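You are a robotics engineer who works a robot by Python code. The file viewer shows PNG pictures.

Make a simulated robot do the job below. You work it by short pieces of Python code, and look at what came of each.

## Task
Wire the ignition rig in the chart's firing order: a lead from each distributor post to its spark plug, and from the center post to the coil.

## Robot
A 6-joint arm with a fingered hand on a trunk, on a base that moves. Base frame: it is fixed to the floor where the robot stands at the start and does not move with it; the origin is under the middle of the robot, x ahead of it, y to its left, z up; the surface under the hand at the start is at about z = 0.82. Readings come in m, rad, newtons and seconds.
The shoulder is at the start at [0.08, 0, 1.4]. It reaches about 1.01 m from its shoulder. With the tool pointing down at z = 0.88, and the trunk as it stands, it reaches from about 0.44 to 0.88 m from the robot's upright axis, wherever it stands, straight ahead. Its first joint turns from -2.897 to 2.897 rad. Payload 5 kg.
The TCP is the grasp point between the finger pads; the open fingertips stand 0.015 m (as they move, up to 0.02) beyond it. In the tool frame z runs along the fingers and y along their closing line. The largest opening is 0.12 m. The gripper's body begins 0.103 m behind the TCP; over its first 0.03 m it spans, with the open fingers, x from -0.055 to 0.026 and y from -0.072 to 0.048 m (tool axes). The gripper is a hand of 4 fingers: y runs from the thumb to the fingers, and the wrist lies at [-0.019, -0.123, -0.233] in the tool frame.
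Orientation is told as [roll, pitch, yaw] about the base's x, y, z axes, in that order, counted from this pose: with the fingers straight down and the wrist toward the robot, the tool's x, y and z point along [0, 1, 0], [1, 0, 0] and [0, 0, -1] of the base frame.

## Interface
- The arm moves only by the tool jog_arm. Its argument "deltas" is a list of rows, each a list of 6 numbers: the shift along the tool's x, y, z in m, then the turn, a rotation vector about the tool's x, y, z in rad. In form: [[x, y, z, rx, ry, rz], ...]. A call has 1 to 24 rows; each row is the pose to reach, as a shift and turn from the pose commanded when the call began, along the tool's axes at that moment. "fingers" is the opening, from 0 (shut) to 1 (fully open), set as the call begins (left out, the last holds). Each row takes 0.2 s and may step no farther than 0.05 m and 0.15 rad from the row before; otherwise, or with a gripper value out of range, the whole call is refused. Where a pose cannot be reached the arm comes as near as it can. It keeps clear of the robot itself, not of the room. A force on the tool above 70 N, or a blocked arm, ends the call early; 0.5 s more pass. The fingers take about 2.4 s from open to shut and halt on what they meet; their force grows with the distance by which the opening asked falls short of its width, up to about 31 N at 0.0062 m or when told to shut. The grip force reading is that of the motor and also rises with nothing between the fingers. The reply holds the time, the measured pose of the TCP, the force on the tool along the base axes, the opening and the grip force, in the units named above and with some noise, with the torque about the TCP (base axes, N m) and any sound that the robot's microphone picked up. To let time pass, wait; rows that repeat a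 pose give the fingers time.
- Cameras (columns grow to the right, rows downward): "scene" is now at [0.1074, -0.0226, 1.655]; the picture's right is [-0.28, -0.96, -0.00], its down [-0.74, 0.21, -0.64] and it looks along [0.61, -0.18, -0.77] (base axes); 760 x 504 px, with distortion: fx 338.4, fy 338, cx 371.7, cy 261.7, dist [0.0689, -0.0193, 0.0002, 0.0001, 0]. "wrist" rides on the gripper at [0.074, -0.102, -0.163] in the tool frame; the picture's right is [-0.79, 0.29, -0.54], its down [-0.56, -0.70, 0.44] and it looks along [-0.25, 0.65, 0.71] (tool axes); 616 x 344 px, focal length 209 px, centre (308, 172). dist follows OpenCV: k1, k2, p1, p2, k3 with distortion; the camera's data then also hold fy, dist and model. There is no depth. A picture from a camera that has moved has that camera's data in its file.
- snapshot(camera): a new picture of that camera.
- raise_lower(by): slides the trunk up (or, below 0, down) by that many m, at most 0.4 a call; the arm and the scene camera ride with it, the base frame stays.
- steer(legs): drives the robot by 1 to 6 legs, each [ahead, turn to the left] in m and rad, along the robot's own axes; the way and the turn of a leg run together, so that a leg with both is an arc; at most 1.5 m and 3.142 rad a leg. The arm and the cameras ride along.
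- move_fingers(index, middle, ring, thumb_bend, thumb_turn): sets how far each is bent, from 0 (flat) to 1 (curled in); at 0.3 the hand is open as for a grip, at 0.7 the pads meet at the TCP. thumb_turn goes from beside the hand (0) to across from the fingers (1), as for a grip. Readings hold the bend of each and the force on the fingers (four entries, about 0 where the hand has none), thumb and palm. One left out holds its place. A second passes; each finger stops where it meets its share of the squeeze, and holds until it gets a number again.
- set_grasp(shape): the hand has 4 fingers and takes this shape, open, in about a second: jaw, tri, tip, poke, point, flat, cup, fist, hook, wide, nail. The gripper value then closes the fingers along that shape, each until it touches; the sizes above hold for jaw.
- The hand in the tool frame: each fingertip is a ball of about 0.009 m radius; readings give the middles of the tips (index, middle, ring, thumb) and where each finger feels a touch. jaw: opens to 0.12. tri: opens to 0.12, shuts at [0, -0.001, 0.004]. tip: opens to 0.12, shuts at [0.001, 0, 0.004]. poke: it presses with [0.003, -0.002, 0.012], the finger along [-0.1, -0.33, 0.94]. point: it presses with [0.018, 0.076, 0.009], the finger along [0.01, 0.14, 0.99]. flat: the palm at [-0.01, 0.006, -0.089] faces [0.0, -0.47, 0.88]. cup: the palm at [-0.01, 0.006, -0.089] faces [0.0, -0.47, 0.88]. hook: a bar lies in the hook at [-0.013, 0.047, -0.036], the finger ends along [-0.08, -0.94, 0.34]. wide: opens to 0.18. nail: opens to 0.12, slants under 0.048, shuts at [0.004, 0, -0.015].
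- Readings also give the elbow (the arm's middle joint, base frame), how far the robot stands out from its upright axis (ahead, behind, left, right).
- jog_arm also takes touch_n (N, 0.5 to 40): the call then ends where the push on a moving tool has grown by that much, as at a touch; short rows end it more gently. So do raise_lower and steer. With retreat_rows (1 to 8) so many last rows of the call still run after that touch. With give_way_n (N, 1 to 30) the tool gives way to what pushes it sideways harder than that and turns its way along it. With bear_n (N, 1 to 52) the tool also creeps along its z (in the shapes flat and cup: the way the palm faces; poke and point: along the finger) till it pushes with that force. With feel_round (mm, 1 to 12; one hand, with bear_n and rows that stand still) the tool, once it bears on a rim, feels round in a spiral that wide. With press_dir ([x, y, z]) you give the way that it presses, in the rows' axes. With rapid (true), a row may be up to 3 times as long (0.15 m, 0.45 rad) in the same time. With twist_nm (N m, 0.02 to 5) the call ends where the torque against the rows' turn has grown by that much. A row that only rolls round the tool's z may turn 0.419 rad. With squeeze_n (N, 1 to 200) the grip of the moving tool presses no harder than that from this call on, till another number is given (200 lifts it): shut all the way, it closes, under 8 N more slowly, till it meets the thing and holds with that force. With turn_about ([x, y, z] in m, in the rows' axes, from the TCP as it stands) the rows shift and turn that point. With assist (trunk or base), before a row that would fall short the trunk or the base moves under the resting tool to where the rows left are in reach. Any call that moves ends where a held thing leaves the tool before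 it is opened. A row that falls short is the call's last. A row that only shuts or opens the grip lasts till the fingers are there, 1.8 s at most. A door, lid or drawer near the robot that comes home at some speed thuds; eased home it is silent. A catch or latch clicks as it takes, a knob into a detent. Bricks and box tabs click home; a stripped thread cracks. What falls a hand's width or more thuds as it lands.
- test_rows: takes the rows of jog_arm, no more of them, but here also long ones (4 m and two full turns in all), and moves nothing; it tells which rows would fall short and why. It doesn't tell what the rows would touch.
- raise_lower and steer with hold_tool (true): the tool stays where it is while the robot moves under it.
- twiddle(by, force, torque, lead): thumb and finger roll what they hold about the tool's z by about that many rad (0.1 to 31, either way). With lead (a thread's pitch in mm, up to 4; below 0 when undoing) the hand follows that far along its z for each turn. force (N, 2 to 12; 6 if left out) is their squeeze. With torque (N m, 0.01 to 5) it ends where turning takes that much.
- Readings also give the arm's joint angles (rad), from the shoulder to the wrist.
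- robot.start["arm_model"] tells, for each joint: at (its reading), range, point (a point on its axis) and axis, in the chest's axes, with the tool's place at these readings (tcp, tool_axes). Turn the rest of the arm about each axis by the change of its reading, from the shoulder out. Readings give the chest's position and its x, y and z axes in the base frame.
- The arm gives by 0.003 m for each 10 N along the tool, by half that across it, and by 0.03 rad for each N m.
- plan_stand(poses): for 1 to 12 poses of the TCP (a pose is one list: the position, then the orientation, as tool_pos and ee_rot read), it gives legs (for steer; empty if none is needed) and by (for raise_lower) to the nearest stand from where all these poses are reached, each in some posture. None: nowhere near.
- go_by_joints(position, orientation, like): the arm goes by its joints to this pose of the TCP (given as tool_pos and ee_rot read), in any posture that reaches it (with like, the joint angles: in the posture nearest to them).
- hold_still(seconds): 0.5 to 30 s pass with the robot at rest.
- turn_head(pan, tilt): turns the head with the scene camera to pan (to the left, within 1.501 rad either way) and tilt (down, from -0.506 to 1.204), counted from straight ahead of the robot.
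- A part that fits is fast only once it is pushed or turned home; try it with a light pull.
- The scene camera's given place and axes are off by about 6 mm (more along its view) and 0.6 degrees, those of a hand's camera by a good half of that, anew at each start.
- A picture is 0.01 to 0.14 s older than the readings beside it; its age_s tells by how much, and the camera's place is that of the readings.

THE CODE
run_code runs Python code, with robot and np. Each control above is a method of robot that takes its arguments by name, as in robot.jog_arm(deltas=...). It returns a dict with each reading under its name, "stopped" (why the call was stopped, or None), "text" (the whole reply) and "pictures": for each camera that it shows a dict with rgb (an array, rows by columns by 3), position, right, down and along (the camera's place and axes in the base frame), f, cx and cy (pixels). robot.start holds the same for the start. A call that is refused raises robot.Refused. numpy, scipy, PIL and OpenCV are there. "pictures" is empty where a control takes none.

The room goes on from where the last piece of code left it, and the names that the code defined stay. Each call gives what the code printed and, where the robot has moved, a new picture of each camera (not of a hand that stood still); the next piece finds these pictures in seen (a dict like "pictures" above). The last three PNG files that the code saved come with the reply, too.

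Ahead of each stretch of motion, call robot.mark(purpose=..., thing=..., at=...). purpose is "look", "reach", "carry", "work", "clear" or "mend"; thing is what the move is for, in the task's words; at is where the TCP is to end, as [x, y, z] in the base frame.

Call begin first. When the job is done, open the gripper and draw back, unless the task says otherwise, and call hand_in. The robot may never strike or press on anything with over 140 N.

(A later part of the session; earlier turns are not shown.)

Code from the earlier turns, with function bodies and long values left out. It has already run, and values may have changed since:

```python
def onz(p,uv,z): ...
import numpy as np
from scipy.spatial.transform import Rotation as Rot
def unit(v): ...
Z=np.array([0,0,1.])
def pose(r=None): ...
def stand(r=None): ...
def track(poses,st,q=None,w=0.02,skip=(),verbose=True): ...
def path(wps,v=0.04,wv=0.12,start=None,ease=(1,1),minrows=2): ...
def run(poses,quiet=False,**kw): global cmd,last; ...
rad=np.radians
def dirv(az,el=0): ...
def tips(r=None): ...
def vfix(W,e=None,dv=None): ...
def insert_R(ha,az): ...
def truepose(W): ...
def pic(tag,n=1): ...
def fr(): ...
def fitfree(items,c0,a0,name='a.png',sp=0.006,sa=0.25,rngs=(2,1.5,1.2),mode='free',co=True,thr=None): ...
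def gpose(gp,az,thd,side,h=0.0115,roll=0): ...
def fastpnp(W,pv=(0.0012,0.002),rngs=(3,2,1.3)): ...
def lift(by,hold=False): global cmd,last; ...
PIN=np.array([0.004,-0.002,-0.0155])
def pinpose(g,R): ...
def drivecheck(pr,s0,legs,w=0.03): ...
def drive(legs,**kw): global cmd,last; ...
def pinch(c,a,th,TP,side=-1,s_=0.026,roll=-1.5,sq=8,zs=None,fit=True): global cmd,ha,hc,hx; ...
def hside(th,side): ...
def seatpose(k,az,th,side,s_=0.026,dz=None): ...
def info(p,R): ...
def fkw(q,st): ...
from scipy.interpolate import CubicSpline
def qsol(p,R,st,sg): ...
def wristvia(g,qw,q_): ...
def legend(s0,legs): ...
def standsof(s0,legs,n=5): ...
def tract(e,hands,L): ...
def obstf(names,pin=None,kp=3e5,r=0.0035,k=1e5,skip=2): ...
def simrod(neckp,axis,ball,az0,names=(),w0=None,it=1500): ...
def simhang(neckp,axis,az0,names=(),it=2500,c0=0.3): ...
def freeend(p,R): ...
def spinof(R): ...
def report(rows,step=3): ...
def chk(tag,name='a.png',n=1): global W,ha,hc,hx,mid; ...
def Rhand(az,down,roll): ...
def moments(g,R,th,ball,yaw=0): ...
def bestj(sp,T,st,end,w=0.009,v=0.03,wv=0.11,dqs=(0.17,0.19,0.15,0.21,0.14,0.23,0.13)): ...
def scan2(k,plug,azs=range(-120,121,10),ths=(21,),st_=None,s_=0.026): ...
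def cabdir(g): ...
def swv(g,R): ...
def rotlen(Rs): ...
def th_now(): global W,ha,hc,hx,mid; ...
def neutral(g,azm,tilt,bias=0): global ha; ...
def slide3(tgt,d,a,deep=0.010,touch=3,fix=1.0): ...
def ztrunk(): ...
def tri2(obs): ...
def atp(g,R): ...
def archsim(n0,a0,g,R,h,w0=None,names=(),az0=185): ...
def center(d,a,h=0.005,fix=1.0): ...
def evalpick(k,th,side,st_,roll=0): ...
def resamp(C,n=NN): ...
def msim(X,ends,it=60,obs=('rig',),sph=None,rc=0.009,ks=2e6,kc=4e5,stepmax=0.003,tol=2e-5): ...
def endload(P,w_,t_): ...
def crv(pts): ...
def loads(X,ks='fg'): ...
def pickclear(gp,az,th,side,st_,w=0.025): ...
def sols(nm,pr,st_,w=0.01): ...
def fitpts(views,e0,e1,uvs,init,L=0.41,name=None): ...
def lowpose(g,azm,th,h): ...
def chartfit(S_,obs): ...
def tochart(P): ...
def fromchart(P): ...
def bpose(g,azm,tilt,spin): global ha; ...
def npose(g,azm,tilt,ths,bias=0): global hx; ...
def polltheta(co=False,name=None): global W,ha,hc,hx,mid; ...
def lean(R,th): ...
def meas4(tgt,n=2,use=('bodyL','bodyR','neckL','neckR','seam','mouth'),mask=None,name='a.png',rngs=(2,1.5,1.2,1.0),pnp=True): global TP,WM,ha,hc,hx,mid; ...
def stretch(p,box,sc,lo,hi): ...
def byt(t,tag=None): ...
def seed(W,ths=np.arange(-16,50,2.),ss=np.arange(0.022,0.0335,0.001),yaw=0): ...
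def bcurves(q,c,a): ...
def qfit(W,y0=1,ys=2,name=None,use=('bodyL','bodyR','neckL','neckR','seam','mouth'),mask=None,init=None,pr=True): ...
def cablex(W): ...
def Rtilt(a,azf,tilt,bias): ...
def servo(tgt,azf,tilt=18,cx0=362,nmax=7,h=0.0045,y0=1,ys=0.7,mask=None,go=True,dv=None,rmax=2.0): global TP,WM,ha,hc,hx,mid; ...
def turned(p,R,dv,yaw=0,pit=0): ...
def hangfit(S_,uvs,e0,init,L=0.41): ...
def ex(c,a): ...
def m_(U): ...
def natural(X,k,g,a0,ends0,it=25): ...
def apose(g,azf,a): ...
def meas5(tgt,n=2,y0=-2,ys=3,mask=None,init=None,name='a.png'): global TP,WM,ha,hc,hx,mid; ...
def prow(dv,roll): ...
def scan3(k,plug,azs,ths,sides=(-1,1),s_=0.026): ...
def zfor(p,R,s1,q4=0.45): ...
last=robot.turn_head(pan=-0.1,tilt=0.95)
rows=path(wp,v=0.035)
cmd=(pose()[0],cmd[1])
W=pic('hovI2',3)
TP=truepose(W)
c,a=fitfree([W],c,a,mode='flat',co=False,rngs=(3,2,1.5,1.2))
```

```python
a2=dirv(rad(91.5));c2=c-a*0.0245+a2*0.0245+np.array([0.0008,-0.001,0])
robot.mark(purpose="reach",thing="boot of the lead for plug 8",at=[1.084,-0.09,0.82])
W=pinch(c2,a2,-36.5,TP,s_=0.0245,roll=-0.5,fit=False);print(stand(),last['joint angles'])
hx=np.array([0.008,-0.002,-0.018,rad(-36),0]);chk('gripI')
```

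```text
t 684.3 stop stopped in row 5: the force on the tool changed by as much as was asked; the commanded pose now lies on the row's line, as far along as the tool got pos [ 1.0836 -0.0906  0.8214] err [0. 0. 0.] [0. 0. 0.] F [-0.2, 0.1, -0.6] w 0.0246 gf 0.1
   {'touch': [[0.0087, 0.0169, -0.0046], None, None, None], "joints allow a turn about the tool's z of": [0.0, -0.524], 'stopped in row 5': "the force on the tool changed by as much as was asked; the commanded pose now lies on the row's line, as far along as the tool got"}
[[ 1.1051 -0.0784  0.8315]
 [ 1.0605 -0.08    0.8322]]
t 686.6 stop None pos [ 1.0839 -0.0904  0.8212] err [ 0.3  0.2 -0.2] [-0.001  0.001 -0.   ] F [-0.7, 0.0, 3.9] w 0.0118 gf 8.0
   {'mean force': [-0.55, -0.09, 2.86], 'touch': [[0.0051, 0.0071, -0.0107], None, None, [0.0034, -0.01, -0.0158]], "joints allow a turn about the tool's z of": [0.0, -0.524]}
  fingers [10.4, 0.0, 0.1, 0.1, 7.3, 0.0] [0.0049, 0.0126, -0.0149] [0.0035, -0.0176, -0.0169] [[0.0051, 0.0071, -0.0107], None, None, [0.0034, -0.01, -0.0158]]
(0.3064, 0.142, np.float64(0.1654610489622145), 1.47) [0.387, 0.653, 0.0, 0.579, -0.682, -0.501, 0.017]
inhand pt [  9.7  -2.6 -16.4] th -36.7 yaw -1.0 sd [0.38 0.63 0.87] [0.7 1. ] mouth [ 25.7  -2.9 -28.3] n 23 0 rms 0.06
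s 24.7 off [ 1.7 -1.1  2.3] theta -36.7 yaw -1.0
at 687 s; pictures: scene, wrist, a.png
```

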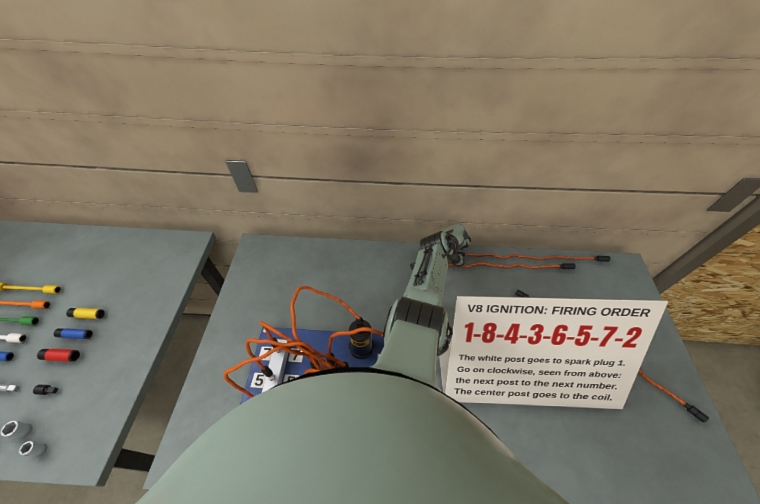

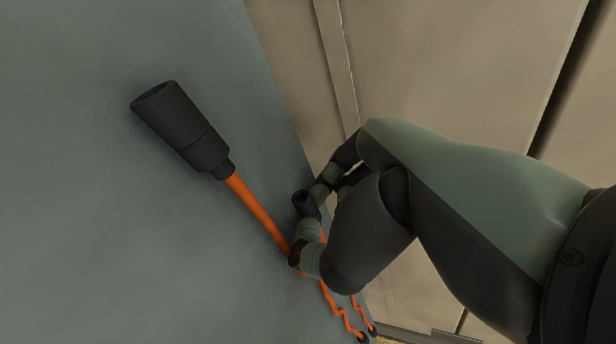

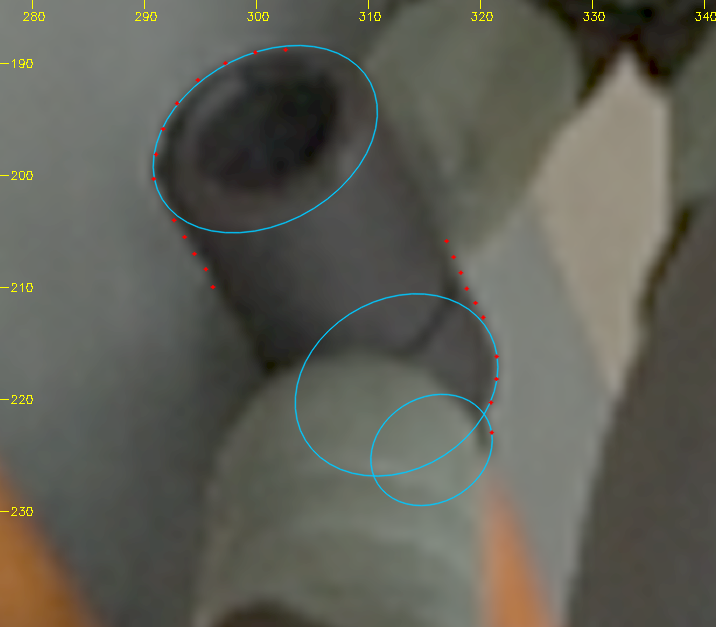

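```python
st=stand()
def spose(g,az,th,side,a=(0,0,-1)):
    h=hside(th,side);R0v=insert_R(h,rad(az));a=unit(a);ax=np.cross(-Z,a);R_=(Rot.from_rotvec(unit(ax)*np.arccos(-a[2])).as_matrix() if np.linalg.norm(ax)>1e-6 else np.eye(3))@R0v;return pinpose(g,R_)
for legs in([[-0.42,0]],[[-0.44,-0.4]],[[-0.45,-0.8]],[[-0.38,-0.4]]):
    s2=legend(st,legs);print(legs,np.round(s2,3))
    sols('  P1',seatpose('P1',-38,22,-1),s2);sols('  hang',npose((0.50,0.30,1.40),20,116,40),s2);sols('  mid',npose((0.52,0.30,1.09),45,35,18,5),s2)
    sols('  pick',spose((0.395,0.15,0.77),10,42,1,(-0.2,-0.1,-1)),s2);sols('  pre',spose((0.355,0.15,0.78),10,42,1,(-0.0,-0.0,-1)),s2);sols('  S8',seatpose('S8',55,45,1),s2)
```

```text
[[-0.42, 0]] [-0.108  0.073  0.165  1.47 ]
  P1 [([-0.39, 0.16, 1.59, -0.83, -0.72, -0.46], 0.43), ([-0.39, 0.16, 1.59, 2.31, 0.72, 2.68], 0.32)] [(0.0059, 'rig', 'index'), (0.0158, 'cab_f', 'index'), (0.0394, 'cab_a', 'ttip')]
  hang [([-0.53, 0.39, 1.64, -2.4, -1.25, 1.79], 0.47), ([-0.53, 0.39, 1.64, 0.75, 1.25, -1.35], 0.66)] [(0.2015, 'cab_d', 'fore'), (0.2332, 'cab_f', 'wrist'), (0.2431, 'cab_c', 'fore')]
  mid [([-0.49, -0.0, 1.75, -1.64, -0.66, 0.58], 0.27), ([-0.49, -0.0, 1.75, 1.5, 0.66, -2.57], 0.27)] [(0.0583, 'cab_f', 'itip'), (0.068, 'cab_d', 'index'), (0.09, 'cab_a', 'itip')]
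  pick [([-0.41, -0.11, 1.39, -0.97, -1.21, 2.5], 0.16), ([-0.41, -0.11, 1.39, 2.17, 1.21, -0.64], 0.16)] [(0.0435, 'board', 'index'), (0.0715, 'rig', 'index'), (0.218, 'cab_f', 'palm')]
  pre [([-0.51, -0.25, 1.45, -1.1, -1.15, 2.83], 0.02), ([-0.51, -0.25, 1.45, 2.04, 1.15, -0.31], 0.02)] [(0.0817, 'board', 'index'), (0.1107, 'rig', 'index'), (0.2536, 'cab_f', 'index')]
  S8 [([0.26, 0.46, 1.03, 0.37, -0.56, 0.57], 0.73), ([0.26, 0.46, 1.03, -2.77, 0.56, -2.57], 0.09)] [(-0.0033, 'cab_b', 'thumb'), (0.0029, 'chart', 'palm'), (0.0044, 'rig', 'thumb')]
[[-0.44, -0.4]] [-0.13   0.157 -0.235  1.47 ]
  P1 [([-0.66, 0.15, 1.6, -0.69, -0.63, -0.61], 0.42), ([-0.66, 0.15, 1.6, 2.45, 0.63, 2.53], 0.41)] [(0.0059, 'rig', 'index'), (0.0158, 'cab_f', 'index'), (0.0394, 'cab_a', 'ttip')]
  hang [([-0.81, 0.36, 1.69, -2.37, -1.17, 1.86], 0.49), ([-0.81, 0.36, 1.69, 0.77, 1.17, -1.28], 0.63)] [(0.2015, 'cab_d', 'fore'), (0.2332, 'cab_f', 'wrist'), (0.2431, 'cab_c', 'fore')]
  mid [([-0.74, -0.03, 1.78, -1.62, -0.51, 0.59], 0.24), ([-0.74, -0.03, 1.78, 1.52, 0.51, -2.55], 0.24)] [(0.0583, 'cab_f', 'itip'), (0.068, 'cab_d', 'index'), (0.09, 'cab_a', 'itip')]
  pick [([-0.62, -0.12, 1.4, -0.98, -1.06, 2.39], 0.15), ([-0.62, -0.12, 1.4, 2.16, 1.06, -0.75], 0.15)] [(0.0435, 'board', 'index'), (0.0715, 'rig', 'index'), (0.218, 'cab_f', 'palm')]
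  pre [([-0.67, -0.26, 1.47, -1.13, -0.95, 2.72], 0.01), ([-0.67, -0.26, 1.47, 2.01, 0.95, -0.42], 0.01)] [(0.0817, 'board', 'index'), (0.1107, 'rig', 'index'), (0.2536, 'cab_f', 'index')]
  S8 [([-0.06, 0.57, 0.84, 0.55, -0.53, 0.36], 0.81), ([-0.06, 0.57, 0.84, -2.6, 0.53, -2.78], 0.22)] [(-0.0033, 'cab_b', 'thumb'), (0.0029, 'chart', 'palm'), (0.0044, 'rig', 'thumb')]
[[-0.45, -0.8]] [-0.12   0.244 -0.635  1.47 ]
  P1 [([-0.93, 0.11, 1.66, -0.51, -0.57, -0.81], 0.38), ([-0.93, 0.11, 1.66, 2.63, 0.57, 2.33], 0.23)] [(0.0059, 'rig', 'index'), (0.0158, 'cab_f', 'index'), (0.0394, 'cab_a', 'ttip')]
  hang [([-1.11, 0.3, 1.78, -2.34, -1.08, 1.91], 0.52), ([-1.11, 0.3, 1.78, 0.8, 1.08, -1.23], 0.57)] [(0.2015, 'cab_d', 'wrist'), (0.2332, 'cab_f', 'wrist'), (0.2431, 'cab_c', 'wrist')]
  mid [([-0.99, -0.08, 1.83, -1.6, -0.36, 0.6], 0.19), ([-0.99, -0.08, 1.83, 1.54, 0.36, -2.54], 0.19)] [(0.0583, 'cab_f', 'itip'), (0.068, 'cab_d', 'index'), (0.09, 'cab_a', 'itip')]
  pick [([-0.83, -0.16, 1.43, -0.97, -0.9, 2.27], 0.11), ([-0.83, -0.16, 1.43, 2.17, 0.9, -0.87], 0.11)] [(0.0435, 'board', 'index'), (0.0715, 'rig', 'index'), (0.218, 'cab_f', 'palm')]
  pre [([-0.83, -0.3, 1.49, -1.14, -0.74, 2.6], -0.03), ([-0.83, -0.3, 1.49, 2.0, 0.74, -0.54], -0.03)] [(0.0817, 'board', 'index'), (0.1107, 'rig', 'index'), (0.2536, 'cab_f', 'index')]
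  S8 [([-0.36, 0.63, 0.72, 0.71, -0.54, 0.15], 0.68), ([-0.36, 0.63, 0.72, -2.43, 0.54, -2.99], 0.01)] [(-0.0033, 'cab_b', 'thumb'), (0.0029, 'chart', 'palm'), (0.0044, 'rig', 'thumb')]
[[-0.38, -0.4]] [-0.071  0.155 -0.235  1.47 ]
  P1 [([-0.73, 0.02, 1.76, -0.75, -0.7, -0.56], 0.29), ([-0.73, 0.02, 1.76, 2.4, 0.7, 2.58], 0.29)] [(0.0059, 'rig', 'index'), (0.0158, 'cab_f', 'index'), (0.0394, 'cab_a', 'ttip')]
  hang [([-0.89, 0.25, 1.85, -2.37, -1.17, 1.77], 0.49), ([-0.89, 0.25, 1.85, 0.77, 1.17, -1.37], 0.52)] [(0.2015, 'cab_d', 'fore'), (0.2332, 'cab_f', 'wrist'), (0.2431, 'cab_c', 'fore')]
  mid [([-0.83, -0.15, 1.9, -1.63, -0.6, 0.58], 0.12), ([-0.83, -0.15, 1.9, 1.51, 0.6, -2.57], 0.12)] [(0.0583, 'cab_f', 'itip'), (0.068, 'cab_d', 'index'), (0.09, 'cab_a', 'itip')]
  pick [([-0.72, -0.25, 1.51, -0.98, -1.13, 2.46], 0.02), ([-0.72, -0.25, 1.51, 2.16, 1.13, -0.68], 0.02)] [(0.0435, 'board', 'index'), (0.0715, 'rig', 'index'), (0.218, 'cab_f', 'palm')]
  pre [([-0.82, -0.38, 1.54, -1.13, -1.06, 2.83], -0.11), ([-0.82, -0.38, 1.54, 2.01, 1.06, -0.32], -0.11)] [(0.0817, 'board', 'index'), (0.1107, 'rig', 'index'), (0.2536, 'cab_f', 'index')]
  S8 [([-0.04, 0.37, 1.17, 0.47, -0.65, 0.45], 0.64), ([-0.04, 0.37, 1.17, -2.67, 0.65, -2.69], 0.19)] [(-0.0033, 'cab_b', 'thumb'), (0.0029, 'chart', 'palm'), (0.0044, 'rig', 'thumb')]
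at 687 s; pictures: none, as the robot has not moved
```

```python
g0=cmd[0]+cmd[1]@PIN;print(g0,info(*cmd))
wp=[gpose(g0[:2]+[-0.003,-0.004],rad(91.5),-33,-1,h=0.07),gpose(g0[:2]+[-0.008,-0.018],rad(90),-27,-1,h=0.16),bpose((1.07,-0.125,1.11),88,105,25),bpose((1.06,-0.13,1.27),82,112,62),npose((1.03,-0.06,1.44),72,121,-5),npose((0.97,0.06,1.585),70,124,22),npose((0.92,0.17,1.615),70,124,32)]
for w_ in wp: print(info(*w_));sols('   ',w_,st)
rows=path(wp,v=0.04,wv=0.125);k=track(rows,st,w=0.012,skip=('table','foot'));print(np.round(k['qs'],2)[::2][:,[1,3,4,5,6]].tolist())
```

```text
[ 1.0812 -0.0783  0.8314] boot azm 93 tilt 91 | fingers az -88 down 54
boot azm 92 tilt 94 | fingers az -89 down 57
    [([0.41, 0.56, 0.94, -0.39, -0.74, -0.28], 0.83), ([0.41, 0.56, 0.94, 2.75, 0.74, 2.86], 0.11)] [(-0.0079, 'cab_b', 'fore'), (0.0037, 'chart', 'fore'), (0.0304, 'door', 'index')]
boot azm 91 tilt 100 | fingers az -90 down 63
    [([0.46, 0.57, 1.22, -0.2, -1.03, -0.42], 0.84), ([0.46, 0.57, 1.22, 2.94, 1.03, 2.72], -0.08)] [(0.0081, 'cab_b', 'fore'), (0.0254, 'chart', 'fore'), (0.0349, 'door', 'index')]
boot azm 89 tilt 105 | fingers az -51 down 59
    [([0.54, 0.47, 1.6, -0.1, -0.96, -0.26], 0.74), ([0.54, 0.47, 1.6, 3.04, 0.96, 2.88], -0.18)] [(0.0206, 'cab_b', 'fore'), (0.0216, 'cab_f', 'fore'), (0.0495, 'door', 'index')]
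boot azm 82 tilt 111 | fingers az -38 down 35
    [([0.47, 0.42, 1.82, -0.62, -0.73, 0.51], 0.69), ([0.47, 0.42, 1.82, 2.53, 0.73, -2.63], 0.34)] [(-0.0036, 'cab_f', 'fore'), (0.009, 'cab_b', 'fore'), (0.0843, 'chart', 'fore')]
boot azm 107 tilt 115 | fingers az -22 down 3
    [([0.36, 0.42, 1.96, -1.14, -0.53, 1.42], 0.61), ([0.36, 0.42, 1.96, 2.0, 0.53, -1.72], 0.61)] [(-0.0162, 'cab_f', 'fore'), (-0.0015, 'cab_b', 'fore'), (0.0837, 'cab_e', 'fore')]
boot azm 133 tilt 106 | fingers az -1 down -12
    [([0.28, 0.5, 2.23, -0.6, -0.47, 1.08], 0.33), ([0.28, 0.5, 2.23, 2.54, 0.47, -2.06], 0.32)] [(-0.0096, 'cab_b', 'fore'), (-0.0, 'cab_f', 'fore'), (0.0834, 'cab_e', 'fore')]
boot azm 142 tilt 101 | fingers az 7 down -17
    [([0.08, 0.48, 2.36, -0.63, -0.48, 1.04], 0.2), ([0.08, 0.48, 2.36, 2.51, 0.48, -2.1], 0.2)] [(-0.0293, 'cab_f', 'fore'), (-0.0049, 'cab_b', 'fore'), (0.0481, 'cab_e', 'fore')]
rows 30 joint margin 0.20 (29, 3) max dq 0.17 end q [ 0.08  0.48  0.    2.36 -0.63 -0.48  1.04] 
 clear [(-0.0293, 'cab_f', 'fore', 29), (-0.0107, 'cab_b', 'fore', 26), (0.0037, 'chart', 'fore', 1), (0.027, 'door', 'index', 0), (0.0481, 'cab_e', 'fore', 29), (0.051, 'cab_c', 'fore', 29)]
[[0.61, 0.7, -0.58, -0.57, -0.1], [0.55, 1.04, -0.33, -0.83, -0.34], [0.57, 1.26, -0.18, -1.06, -0.43], [0.52, 1.47, -0.11, -1.04, -0.37], [0.47, 1.62, -0.1, -0.95, -0.24], [0.43, 1.73, -0.24, -0.85, -0.01], [0.41, 1.79, -0.47, -0.76, 0.29], [0.42, 1.84, -0.65, -0.72, 0.58], [0.41, 1.89, -0.81, -0.65, 0.88], [0.41, 1.92, -1.02, -0.58, 1.21], [0.43, 1.98, -1.13, -0.52, 1.43], [0.46, 2.09, -0.93, -0.48, 1.31], [0.49, 2.19, -0.66, -0.47, 1.12], [0.5, 2.29, -0.58, -0.47, 1.05], [0.48, 2.35, -0.62, -0.48, 1.04]]
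at 687 s; pictures: none, as the robot has not moved
```

```python
s2=(*st[:3],1.553);c2_=(cmd[0]+[0,0,0.083],cmd[1])
wp=[gpose(g0[:2]+[-0.006,-0.015],rad(90),-29,-1,h=0.18),bpose((1.07,-0.125,1.12),88,104,24),bpose((1.06,-0.13,1.28),82,112,62),npose((1.04,-0.06,1.45),72,121,-5),npose((1.0,0.05,1.59),70,124,22),npose((0.96,0.15,1.63),70,124,32)]
rows=path(wp,v=0.04,wv=0.125,start=c2_);k=track(rows,s2,w=0.012,skip=('table','foot'));print(np.round(k['qs'],2)[::3][:,[1,3,4,5,6]].tolist());drivecheck(rows[-1],s2,[[-0.43,0]]);
```

```text
rows 28 joint margin 0.36 (27, 3) max dq 0.21 end q [ 0.14  0.37  0.    2.21 -1.03 -0.28  1.52] 
 clear [(0.0108, 'cab_f', 'fore', 27), (0.0269, 'door', 'index', 0), (0.0491, 'cab_b', 'fore', 25), (0.0534, 'chart', 'fore', 0), (0.1078, 'cab_e', 'fore', 27), (0.1115, 'cab_a', 'fore', 27)]
[[0.62, 0.69, -0.56, -0.58, -0.11], [0.53, 1.17, -0.21, -0.89, -0.37], [0.42, 1.46, -0.13, -0.78, -0.25], [0.35, 1.63, -0.37, -0.65, 0.16], [0.34, 1.71, -0.78, -0.58, 0.72], [0.33, 1.78, -1.11, -0.52, 1.26], [0.34, 1.83, -1.5, -0.48, 1.82], [0.37, 1.98, -1.32, -0.35, 1.78], [0.38, 2.13, -1.03, -0.27, 1.55], [0.37, 2.21, -1.03, -0.28, 1.52]]
drive end [-0.118  0.071  0.165  1.553] tcp [0.551 0.077 1.634] [(0.033, 'cab_f', 'fore'), (0.092, 'cab_b', 'fore'), (0.1381, 'cab_e', 'fore'), (0.1403, 'cab_a', 'fore')]
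at 687 s; pictures: none, as the robot has not moved
```

```python
robot.mark(purpose="carry",thing="lead for plug 8",at=[0.99,0.09,1.63])
r=lift(0.083);st=stand();print(st,last['grasp_force'])
wp=[gpose(g0[:2]+[-0.006,-0.015],rad(90),-29,-1,h=0.18),bpose((1.07,-0.125,1.12),88,104,24),bpose((1.06,-0.13,1.28),82,112,62),npose((1.045,-0.07,1.45),70,121,-5),npose((1.015,0.02,1.585),64,124,22),npose((0.99,0.09,1.635),62,124,32)]
rows=path(wp,v=0.04,wv=0.125);k=track(rows,st,w=0.012,skip=('table','foot'))
assert k['worst'][0][0]>0.015 and k['dq']<0.26
r=run(rows,fingers=0,squeeze_n=12);fr();polltheta(name='a.png')
```

```text
t 688.2 stop None pos [ 1.0847 -0.0904  0.9016] err [ 1.1  0.2 -2.6] [-0.001  0.001 -0.   ] F [-0.3, 0.5, -0.4] w 0.0111 gf 3.9
   {'touch': [[0.0051, 0.0066, -0.0139], None, None, [0.0044, -0.0098, -0.0165]]}
(0.3074, 0.1433, np.float64(0.1654610489622145), 1.5513) 3.9
rows 27 joint margin 0.46 (26, 3) max dq 0.21 end q [ 0.22  0.44  0.    2.1  -1.21 -0.29  1.66] 
 clear [(0.0269, 'door', 'index', 0), (0.0288, 'cab_f', 'fore', 18), (0.0382, 'cab_b', 'fore', 26), (0.0523, 'chart', 'fore', 0), (0.12, 'cab_e', 'fore', 26), (0.1228, 'cab_c', 'fore', 26)]
t 694.6 stop None pos [1.0035 0.0867 1.6392] err [-1.3  1.3 -0.2] [-0.002  0.002 -0.003] F [-0.3, 0.1, -0.8] w 0.0097 gf 6.1
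   {'touch': [[0.0042, 0.0076, -0.0132], None, None, [0.0029, -0.0105, -0.0128]], "joints allow a turn about the tool's z of": [2.443, -3.491]}
  fingers [9.3, 0.1, 0.0, 0.0, 9.5, 0.0] [0.0055, 0.013, -0.0148] [0.0044, -0.0183, -0.0163] [[0.0042, 0.0076, -0.0132], None, None, [0.0029, -0.0105, -0.0128]]
t 694.6 theta -42.9 yaw 2.0 s 22.8 [ 2.8 -0.2  3.1] gf 6.1 w 0.0097 [[0.0042, 0.0076, -0.0132], None, None, [0.0029, -0.0105, -0.0128]]
at 695 s; pictures: scene, wrist, a.png
```

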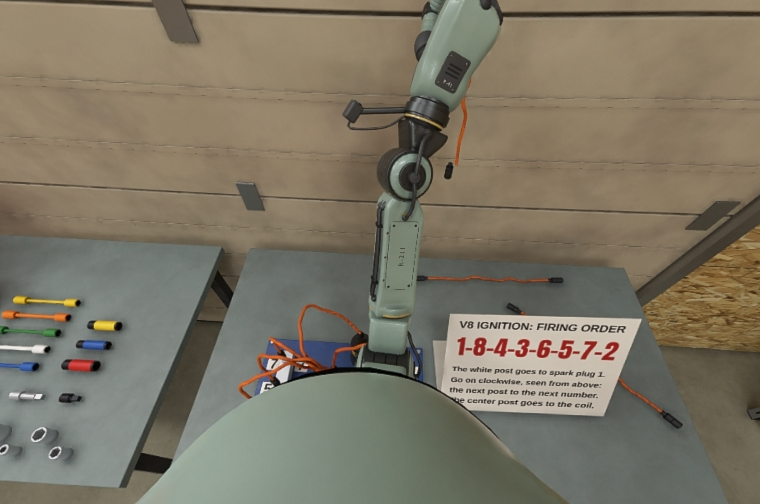

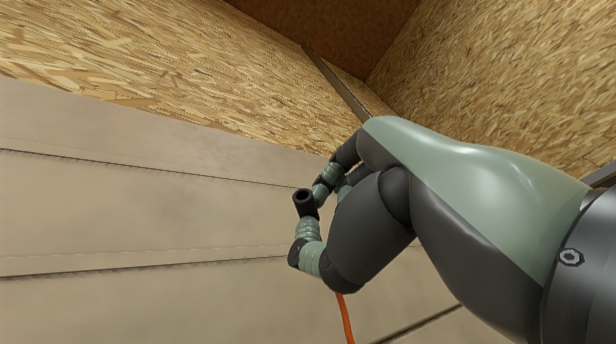

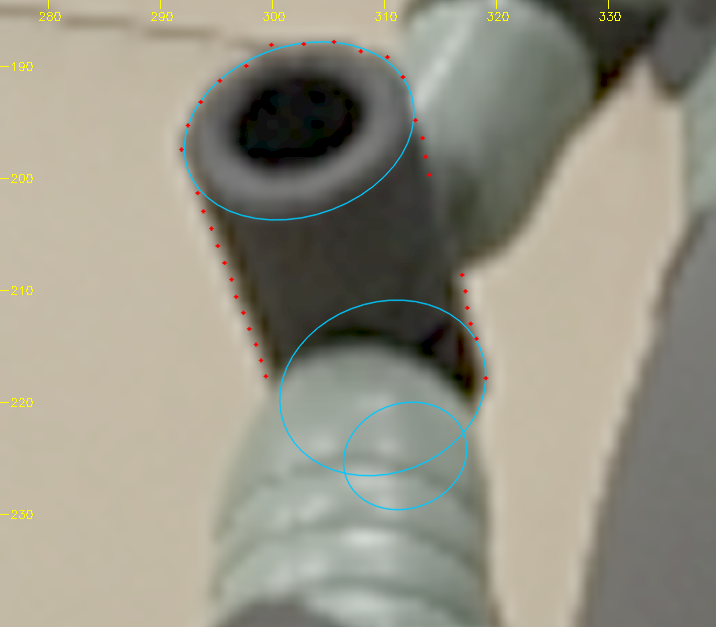

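```python
robot.mark(purpose="carry",thing="lead for plug 8",at=[0.57,0.02,1.63])
r=drive([[-0.43,0]]);st=stand();hx[3]+=rad(18);hx[:3]=[0.0095,-0.001,-0.015];polltheta(name='a.png',co=True);print(last['touch'],last['fingertips'])
```

```text
stand [-0.1117  0.0703  0.1754  1.5519] None
t 697.7 stop None pos [0.5856 0.0206 1.639 ] err [-0.7  0.4 -0.9] [-0.005  0.003 -0.005] F [0.5, -0.4, -0.5] w 0.0095 gf 5.6
   {'touch': [[0.0004, 0.006, -0.0082], None, None, [-0.0012, -0.0103, -0.0062]]}
t 697.7 theta 57.8 yaw 18.2 s 29.4 [-1.5 -4.3  2.7] gf 5.6 w 0.0095 [[0.0004, 0.006, -0.0082], None, None, [-0.0012, -0.0103, -0.0062]]
[[0.0004, 0.006, -0.0082], None, None, [-0.0012, -0.0103, -0.0062]] [[0.0049, 0.0116, -0.0156], [-0.0113, -0.0028, -0.0689], [-0.0329, -0.0053, -0.0767], [0.003, -0.0185, -0.0164]]
at 698 s; pictures: scene, wrist, a.png
```

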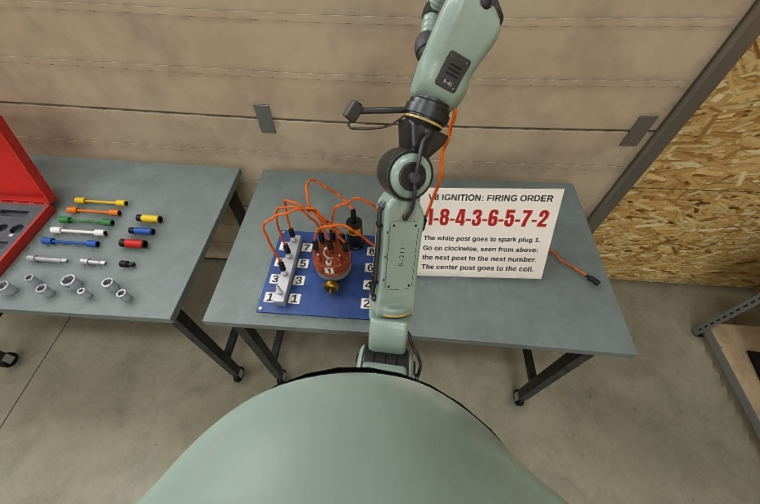

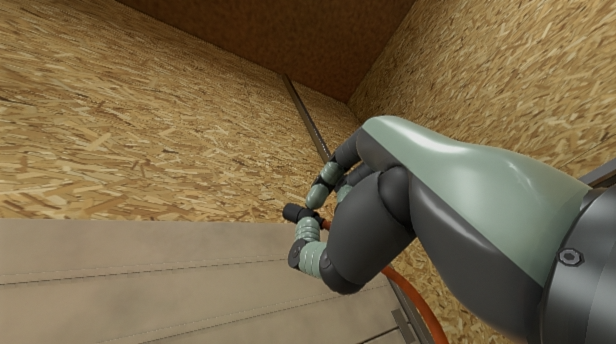

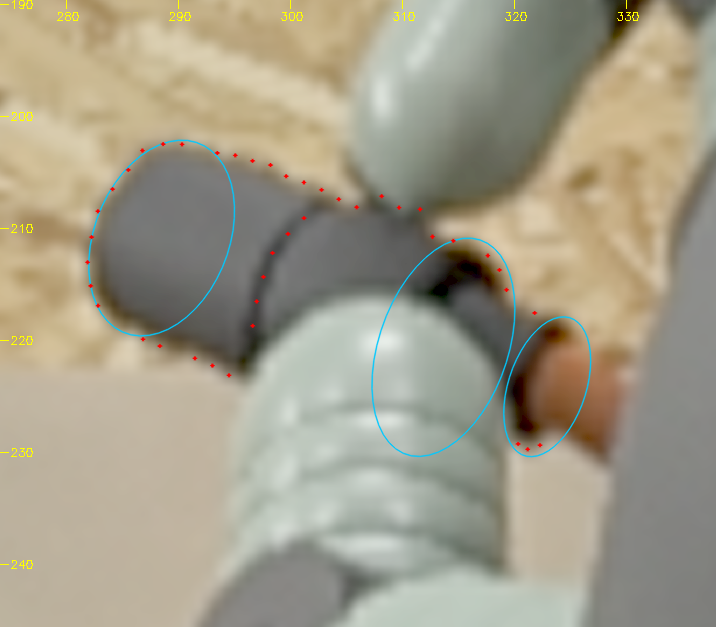

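```python
R_=cmd[1];g0=cmd[0]+R_@PIN;print(g0,info(*cmd))
pE=gpose(np.array([0.525,-0.04]),rad(88),20,-1,h=0.032)
def mix(R1,R2,f): return Rot.from_rotvec(Rot.from_matrix(R2@R1.T).as_rotvec()*f).as_matrix()@R1
wp=[pinpose((0.585,-0.17,1.43),mix(R_,pE[1],0.08)),pinpose((0.585,-0.28,1.26),mix(R_,pE[1],0.22)),pinpose((0.56,-0.22,1.1),mix(R_,pE[1],0.5)),pinpose((0.535,-0.11,0.94),mix(R_,pE[1],0.85)),pE]
for w_ in wp: sols('',w_,st)
rows=path(wp,v=0.045,wv=0.13);k=track(rows,st,w=0.012);print(np.round(k['qs'],2)[::2][:,[1,3,4,5,6]].tolist())
```

```text
[0.5714 0.0247 1.6355] boot azm 25 tilt 138 | fingers az -0 down -17
 [([0.67, 0.29, 1.71, 2.74, -0.31, -1.98], 0.12), ([0.67, 0.29, 1.71, -0.4, 0.31, 1.16], 0.56)] [(0.3361, 'cab_f', 'cam'), (0.3547, 'chart', 'thumb'), (0.3586, 'cab_b', 'cam')]
 [([0.92, 0.38, 1.21, 2.33, -0.7, -1.61], 0.54), ([0.92, 0.38, 1.21, -0.81, 0.7, 1.53], 0.65)] [(0.2461, 'chart', 'thumb'), (0.3657, 'cab_f', 'cam'), (0.3827, 'foot', 'wrist')]
 [([0.96, 0.28, 1.24, 1.63, -0.8, -1.17], 0.55), ([0.96, 0.28, 1.24, -1.51, 0.8, 1.97], 0.55)] [(0.1913, 'chart', 'itip'), (0.257, 'foot', 'thumb'), (0.3137, 'cab_f', 'thumb')]
 [([0.79, 0.27, 1.2, 0.9, -0.94, -0.75], 0.54), ([0.79, 0.27, 1.2, -2.24, 0.94, 2.39], 0.54)] [(0.1122, 'chart', 'index'), (0.1313, 'foot', 'index'), (0.1685, 'board', 'thumb')]
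 [([0.64, 0.32, 0.97, 0.69, -0.9, -0.64], 0.59), ([0.64, 0.32, 0.97, -2.45, 0.9, 2.5], 0.41)] [(0.0602, 'foot', 'index'), (0.0613, 'chart', 'index'), (0.0685, 'board', 'thumb')]
rows 25 joint margin -2.73 (24, 4) max dq 0.70 end q [ 0.64  0.32  0.    0.97 -5.59 -0.9   5.64] 
 clear [(0.026, 'table', 'thumb', 24), (0.06, 'foot', 'index', 24), (0.061, 'chart', 'index', 24), (0.0685, 'board', 'thumb', 24), (0.1177, 'rig', 'ttip', 24), (0.1467, 'cab_f', 'palm', 24)]
[[0.42, 2.09, -1.26, -0.27, 1.74], [0.36, 2.02, -1.66, -0.16, 2.25], [0.31, 1.9, -2.85, -0.14, 3.54], [0.29, 1.75, -3.49, -0.27, 4.24], [0.31, 1.56, -3.71, -0.44, 4.49], [0.36, 1.33, -3.87, -0.62, 4.63], [0.38, 1.18, -4.07, -0.73, 4.73], [0.32, 1.22, -4.43, -0.77, 4.97], [0.28, 1.24, -4.76, -0.82, 5.16], [0.26, 1.25, -5.06, -0.88, 5.35], [0.26, 1.22, -5.33, -0.93, 5.51], [0.29, 1.08, -5.52, -0.93, 5.6], [0.32, 0.97, -5.59, -0.9, 5.64]]
at 698 s; pictures: none, as the robot has not moved
```

```python
q0=np.array(last['joint angles']);q1=qsol(*pE,st,-1);V=[];qq=q0
for g,qw in(((0.59,-0.15,1.45),(-1.0,-0.3,1.5)),((0.59,-0.26,1.26),(-0.55,-0.35,1.05)),((0.555,-0.17,1.04),(0.2,-0.6,0.05))):
    qq=wristvia(np.array(g),qw,qq);V.append(qq);p,R=fkw(qq,st);print(np.round(qq,2),info(p,R),np.round(R[:,1],2))
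sp=CubicSpline(np.arange(5),np.vstack([q0]+V+[q1]),bc_type='natural');rows,k=bestj(sp,4,st,pE,w=0.012,v=0.045,wv=0.13)
print([np.round(p+R@PIN,2).tolist() for p,R in rows[::2]])
```

```text
[ 0.5   0.27  0.    1.96 -1.   -0.3   1.5 ] boot azm 4 tilt 119 | fingers az -13 down 3 [-0.08 -0.54  0.84]
[ 0.67  0.24  0.    1.72 -0.55 -0.35  1.05] boot azm -5 tilt 97 | fingers az -18 down 27 [ 0.17 -0.66  0.73]
[ 0.67  0.13  0.    1.6   0.2  -0.6   0.05] boot azm 16 tilt 65 | fingers az -3 down 59 [ 0.73 -0.51  0.45]
rows 25 joint margin 0.40 (17, 1) max dq 0.17 end q [ 0.64  0.32  0.    0.97  0.69 -0.9  -0.64] 
 clear [(0.026, 'table', 'thumb', 24), (0.06, 'foot', 'index', 24), (0.061, 'chart', 'index', 24), (0.0685, 'board', 'thumb', 24), (0.1177, 'rig', 'ttip', 24), (0.1467, 'cab_f', 'palm', 24)]
[[0.57, 0.01, 1.62], [0.58, -0.04, 1.57], [0.59, -0.1, 1.51], [0.59, -0.15, 1.45], [0.59, -0.21, 1.38], [0.59, -0.25, 1.3], [0.58, -0.26, 1.22], [0.57, -0.24, 1.15], [0.56, -0.2, 1.08], [0.55, -0.15, 1.01], [0.55, -0.11, 0.94], [0.53, -0.06, 0.88], [0.52, -0.04, 0.85]]
at 698 s; pictures: none, as the robot has not moved
```

```python
V=[];qq=q0
for g,qw in(((0.565,-0.15,1.45),(-1.05,-0.3,1.52)),((0.555,-0.26,1.26),(-0.6,-0.35,1.1)),((0.535,-0.17,1.04),(0.15,-0.58,0.1))):
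    qq=wristvia(np.array(g),qw,qq);V.append(qq)
sp=CubicSpline(np.arange(5),np.vstack([q0]+V+[q1]),bc_type='natural');rows,k=bestj(sp,4,st,pE,w=0.012,v=0.048,wv=0.135)
assert k['dq']<0.26 and k['worst'][0][0]>0.02
robot.mark(purpose="mend",thing="lead for plug 8, set down to grip anew",at=list(map(float,pE[0])))
r=run(rows);fr();print(last['text'][-300:])
```

```text
rows 25 joint margin 0.34 (16, 1) max dq 0.16 end q [ 0.64  0.32  0.    0.97  0.69 -0.9  -0.64] 
 clear [(0.026, 'table', 'thumb', 24), (0.06, 'foot', 'index', 24), (0.061, 'chart', 'index', 24), (0.0685, 'board', 'thumb', 24), (0.1177, 'rig', 'ttip', 24), (0.1467, 'cab_f', 'palm', 24)]
t 703.9 stop None pos [ 0.52   -0.0405  0.8351] err [-5.6 -3.3 -0.7] [-0.004 -0.002 -0.003] F [-0.6, 0.2, -0.9] w 0.0082 gf 5.5
   {'touch': [[-0.001, 0.0062, -0.0063], None, None, [-0.0019, -0.0103, -0.0059]], "joints allow a turn about the tool's z of": [1.92, -0.524]}
  fingers [5.5, 0.0, 0.0, 0.0, 5.5, 0.0] [0.0051, 0.0117, -0.0134] [0.0034, -0.0169, -0.0156] [[-0.001, 0.0062, -0.0063], None, None, [-0.0019, -0.0103, -0.0059]]
, -0.524]
trunk travel left (down, up): [-0.831, 0.009]
robot x, y, heading: [-0.1206, 0.0698, 0.178]
stands out: [0.669, 0.296, 0.338, 0.349]
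chest position: [-0.1138, 0.0697, 1.5511]
chest axes: [[0.9847, 0.1742, -0.0001], [-0.1742, 0.9847, 0.0], [0.0001, 0.0, 1.0]]
head pan, tilt: [-0.099, 0.949]
at 704 s; pictures: scene, wrist
```

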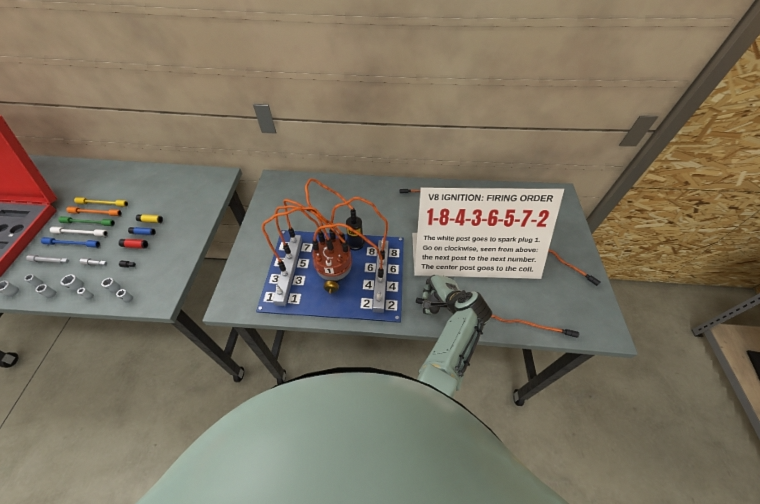

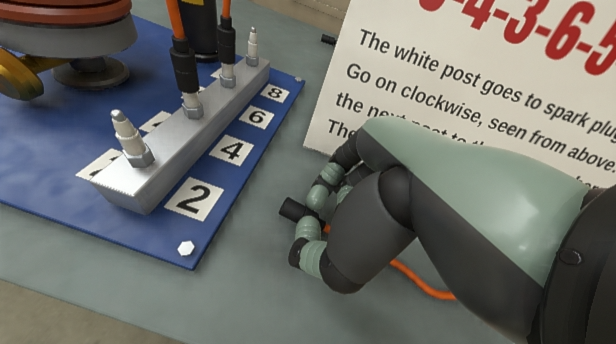

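```python
p0,Rk=cmd
robot.mark(purpose="mend",thing="boot of plug 8's lead, set down to grip anew",at=list(map(float,p0-[0,0,0.013])))
r=run([(p0-[0,0,z],Rk) for z in(0.004,0.008,0.011,0.013,0.015)],touch_n=2);print(tips())
r=run([cmd]*3,fingers=0.21)
W=pic('hovI3',3);print(fastpnp(W));TP=truepose(W);g=TP[0]+TP[1]@np.array([0,-0.002,-0.007]);a=dirv(rad(92));c=np.r_[(g+a*0.028)[:2],0.829]
c,a=fitfree([W],c,a,mode='flat',co=True,rngs=(3,2,1.5,1.2));print('true-cmd',np.round((TP[0]-cmd[0])*1000,1),tips())
```

```text
t 705.5 stop stopped in row 5: the force on the tool changed by as much as was asked; the commanded pose now lies on the row's line, as far along as the tool got pos [ 0.5211 -0.0401  0.8236] err [0. 0. 0.] [-0.004 -0.002 -0.004] F [-0.5, -0.9, 0.4] w 0.0076 gf 6.8
   {'touch': [[-0.001, 0.0059, -0.0072], None, None, [-0.0015, -0.0097, -0.0058]], "joints allow a turn about the tool's z of": [1.745, -0.349], 'stopped in row 5': "the force on the tool changed by as much as was asked; the commanded pose now lies on the row's line, as far along as the tool got"}
[[ 0.5328 -0.0403  0.838 ]
 [ 0.5041 -0.0415  0.8394]]
t 707.3 stop None pos [ 0.5214 -0.04    0.8236] err [0.3 0.1 0. ] [-0.004 -0.002 -0.004] F [0.7, 0.7, 0.3] w 0.0259 gf 0.0
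   {'mean force': [0.03, -0.02, 0.28], "joints allow a turn about the tool's z of": [1.745, -0.349]}
(154, 0.11233271293245235)
boot mouth [ 0.5174 -0.0137  0.829 ] axis [-0.3002  0.9539  0.    ] az 107.5 el 0.0 sd [0.2 0.2 6. ] [ 0.9 14.3] n [27] rms 0.86
true-cmd [0.3 0.4 0.4] [[ 0.5436 -0.0428  0.8389]
 [ 0.4991 -0.0424  0.8397]]
at 707 s; pictures: scene, wrist, a.png
```

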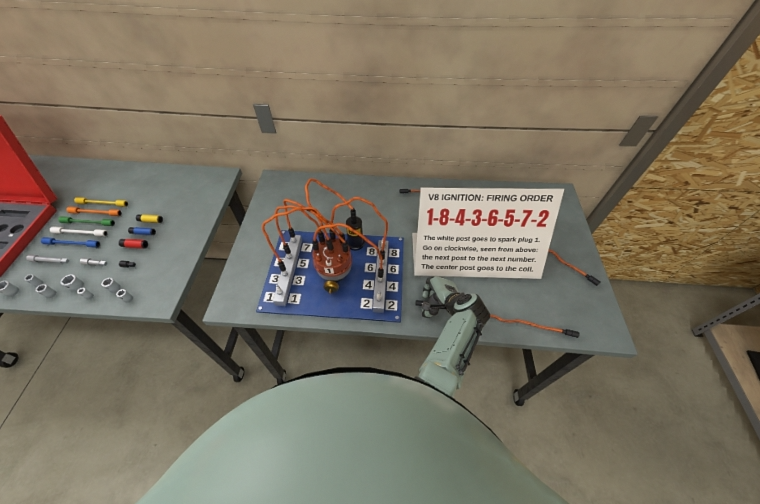

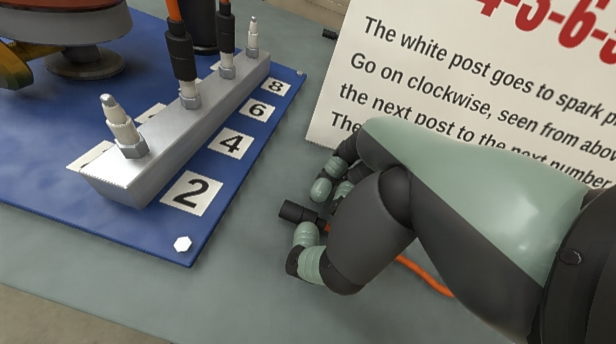

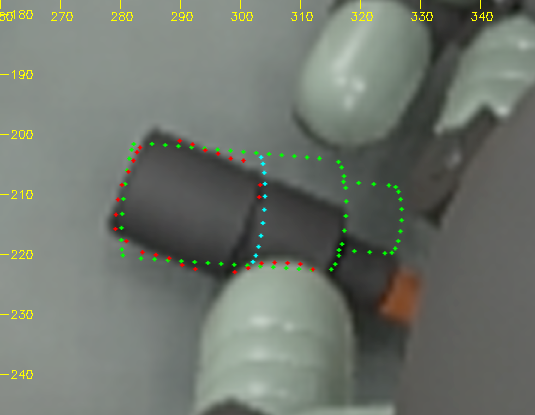

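```python
qw=vfix(W);c=onz(qw,np.array([281.8,207.8]),0.829);n_=onz(qw,np.array([324.5,225.5]),0.829);a=unit(c-n_);print(c,a,np.linalg.norm(c-n_))
c,a=fitfree([W],c,a,mode='flat',co=False,rngs=(2,1.5,1.2))
```

```text
[ 0.5204 -0.013   0.829 ] [0.0479 0.9989 0.    ] 0.04311529952489617
boot mouth [ 0.5207 -0.0129  0.829 ] axis [0.0589 0.9983 0.    ] az 86.6 el 0.0 sd [0.1 0.1 6. ] [ 0.3 14.3] n [51] rms 0.20
at 707 s; pictures: a.png
```

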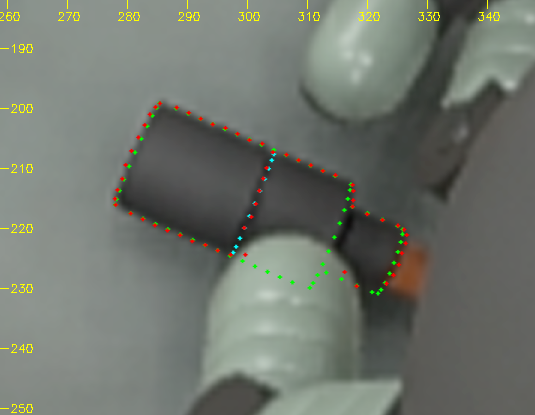

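```python
robot.mark(purpose="mend",thing="boot of plug 8's lead, gripped anew",at=[0.52,-0.035,0.815])
W=pinch(c,a,21,TP,s_=0.0245,roll=-1.5,fit=False)
hx=np.array([0.008,-0.002,-0.013,rad(21),0]);chk('gripI2')
```

```text
t 708.9 stop stopped in row 5: the force on the tool changed by as much as was asked; the commanded pose now lies on the row's line, as far along as the tool got pos [ 0.52   -0.0339  0.8151] err [0. 0. 0.] [0. 0. 0.] F [0.4, 0.0, 0.4] w 0.026 gf 0.1
   {'touch': [None, None, None, [-0.0036, -0.0257, -0.0066]], "joints allow a turn about the tool's z of": [1.92, -0.349], 'stopped in row 5': "the force on the tool changed by as much as was asked; the commanded pose now lies on the row's line, as far along as the tool got"}
[[ 0.5418 -0.0375  0.8308]
 [ 0.4964 -0.0361  0.8319]]
t 711.2 stop None pos [ 0.5209 -0.0344  0.8138] err [ 0.9 -0.5 -1.3] [0. 0. 0.] F [0.0, 0.3, 1.7] w 0.0117 gf 8.4
   {'mean force': [-0.37, 0.16, 2.89], 'touch': [[0.0048, 0.0063, -0.015], None, None, [0.0028, -0.0101, -0.0171]], "joints allow a turn about the tool's z of": [1.92, -0.349]}
  fingers [6.7, 0.0, 0.0, 0.1, 6.6, 0.1] [0.0048, 0.0126, -0.0155] [0.0031, -0.0162, -0.0173] [[0.0048, 0.0063, -0.015], None, None, [0.0028, -0.0101, -0.0171]]
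inhand pt [  7.3  -2.4 -14.6] th 23.0 yaw -0.3 sd [0.25 0.47 0.73] [1.5 1. ] mouth [25.7 -2.5 -6.7] n 31 5 rms 0.11
s 23.7 off [-0.1 -1.7  0.3] theta 23.0 yaw -0.3
at 711 s; pictures: scene, wrist, a.png
```

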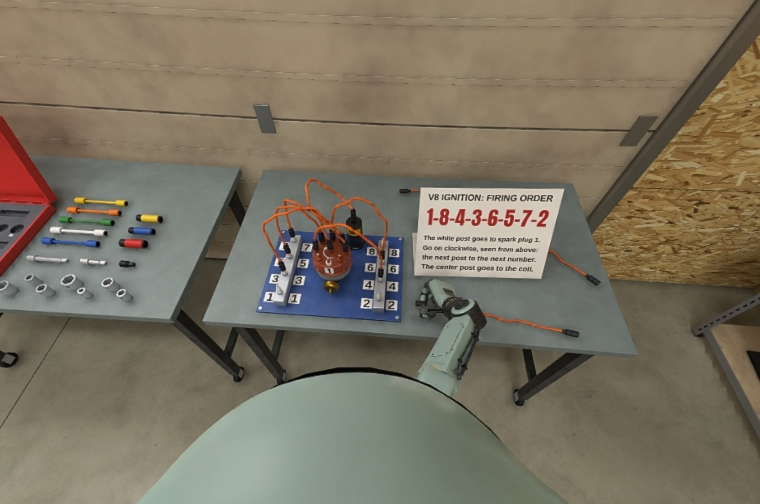

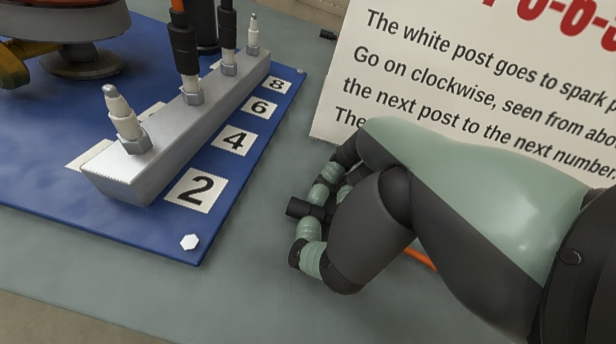

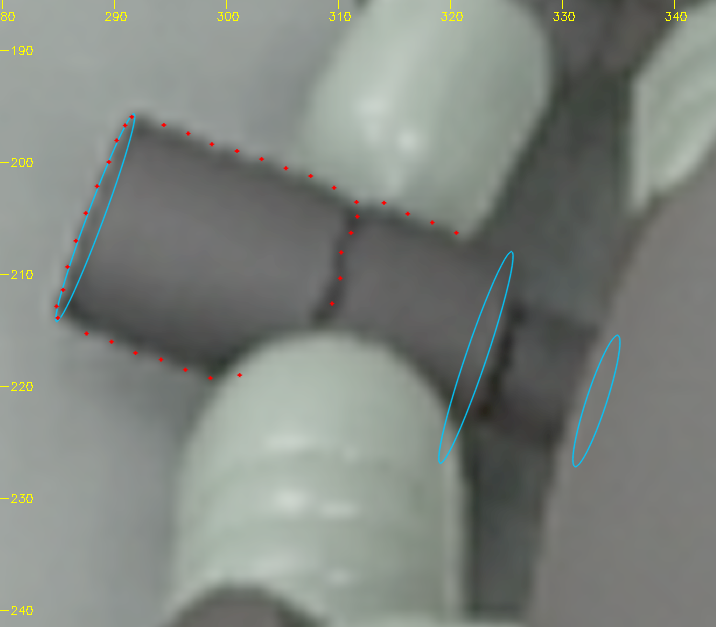

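```python
q0=np.array(last['joint angles']);pH=npose((0.49,0.285,1.30),46,76,15,3);q1=qsol(*pH,st,-1);print(np.round(q1,2),info(*pH));V=[];qq=q0
for g,qw in(((0.515,-0.03,0.97),(0.45,-0.6,-0.3)),((0.505,0.02,1.15),(-0.35,-0.38,0.45)),((0.495,0.14,1.29),(-1.3,-0.4,1.0))):
    qq=wristvia(np.array(g),qw,qq);V.append(qq);p,R=fkw(qq,st);print(np.round(qq,2),info(p,R),lean(R,20))
sp=CubicSpline(np.arange(5),np.vstack([q0]+V+[q1]),bc_type='natural');rows,k=bestj(sp,4,st,pH,w=0.012,v=0.04,wv=0.13)
for p,R in rows[::2]: print(np.round(p+R@PIN,2),lean(R,18),np.round(freeend(p,R),2))
```

```text
[-0.53  0.06  0.    1.76 -2.15 -0.99  1.38] boot azm 38 tilt 76 | fingers az -29 down 1
[ 0.53 -0.03  0.    1.63  0.45 -0.6  -0.3 ] boot azm 71 tilt 80 | fingers az 13 down 64 th 20: azm 72 tilt 83 drive 0.92
[ 0.29 -0.19  0.    2.04 -0.35 -0.38  0.45] boot azm 59 tilt 81 | fingers az -9 down 41 th 20: azm 61 tilt 83 drive 0.66
[-0.08 -0.18  0.    2.18 -1.3  -0.4   1.  ] boot azm 57 tilt 74 | fingers az -14 down 19 th 20: azm 60 tilt 75 drive 0.27
rows 22 joint margin 0.06 (12, 1) max dq 0.17 end q [-0.53  0.06  0.    1.76 -2.15 -0.99  1.38] 
 clear [(0.009, 'table', 'thumb', 0), (0.0569, 'foot', 'index', 0), (0.0597, 'chart', 'index', 0), (0.0601, 'board', 'thumb', 0), (0.1133, 'rig', 'thumb', 2), (0.1335, 'cab_f', 'index', 4)]
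[ 0.52 -0.04  0.84] th 18: azm 86 tilt 92 drive 1.00 [ 0.51 -0.19  0.43]
[ 0.52 -0.04  0.88] th 18: azm 81 tilt 88 drive 0.98 [ 0.5  -0.19  0.48]
[ 0.52 -0.03  0.95] th 18: azm 74 tilt 85 drive 0.93 [ 0.47 -0.19  0.56]
[ 0.51 -0.02  1.03] th 18: azm 67 tilt 84 drive 0.86 [ 0.44 -0.17  0.63]
[ 0.51 -0.    1.1 ] th 18: azm 63 tilt 85 drive 0.75 [ 0.43 -0.14  0.71]
[0.5  0.03 1.17] th 18: azm 63 tilt 84 drive 0.62 [ 0.42 -0.1   0.78]
[0.5  0.07 1.24] th 18: azm 63 tilt 82 drive 0.46 [ 0.41 -0.06  0.84]
[0.49 0.12 1.28] th 18: azm 63 tilt 78 drive 0.33 [ 0.41 -0.02  0.89]
[0.5  0.16 1.29] th 18: azm 59 tilt 74 drive 0.23 [0.4  0.03 0.91]
[0.51 0.21 1.29] th 18: azm 51 tilt 72 drive 0.12 [0.39 0.09 0.9 ]
[0.5  0.27 1.3 ] th 18: azm 44 tilt 75 drive -0.03 [0.36 0.17 0.91]
at 711 s; pictures: none, as the robot has not moved
```

```python
robot.mark(purpose="carry",thing="lead for plug 8, to its distributor post",at=list(map(float,pH[0])))
r=run(rows,fingers=0,squeeze_n=19);fr();AXP=np.array([0.004,-0.0017,-0.0155]);W=pic('t',1);hc,ha=qfit(W,1,1,name='a.png');hx=np.r_[hc-ha*0.02,np.arctan2(ha[2],ha[0]),0];print(cablex(W),lean(cmd[1],np.degrees(hx[3])))
```

```text
t 716.0 stop None pos [0.5023 0.2768 1.3017] err [ 0.3  2.2 -1. ] [-0.    -0.    -0.002] F [0.5, 0.2, 0.1] w 0.0108 gf 18.8
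   {'touch': [[0.0066, 0.0073, -0.0144], None, None, [0.0044, -0.01, -0.0175]], "joints allow a turn about the tool's z of": [2.094, -0.698]}
  fingers [16.2, 0.1, 0.1, 0.0, 16.4, 0.1] [0.0072, 0.0132, -0.0147] [0.0062, -0.0162, -0.0166] [[0.0066, 0.0073, -0.0144], None, None, [0.0044, -0.01, -0.0175]]
theta 5.5 yaw 1.8 s 25.8 off [-0.3  0.5  2.5] mouth [ 29.4  -0.4 -10.5]
375.0 th 5: azm 56 tilt 76 drive -0.01
at 716 s; pictures: scene, wrist, a.png
```

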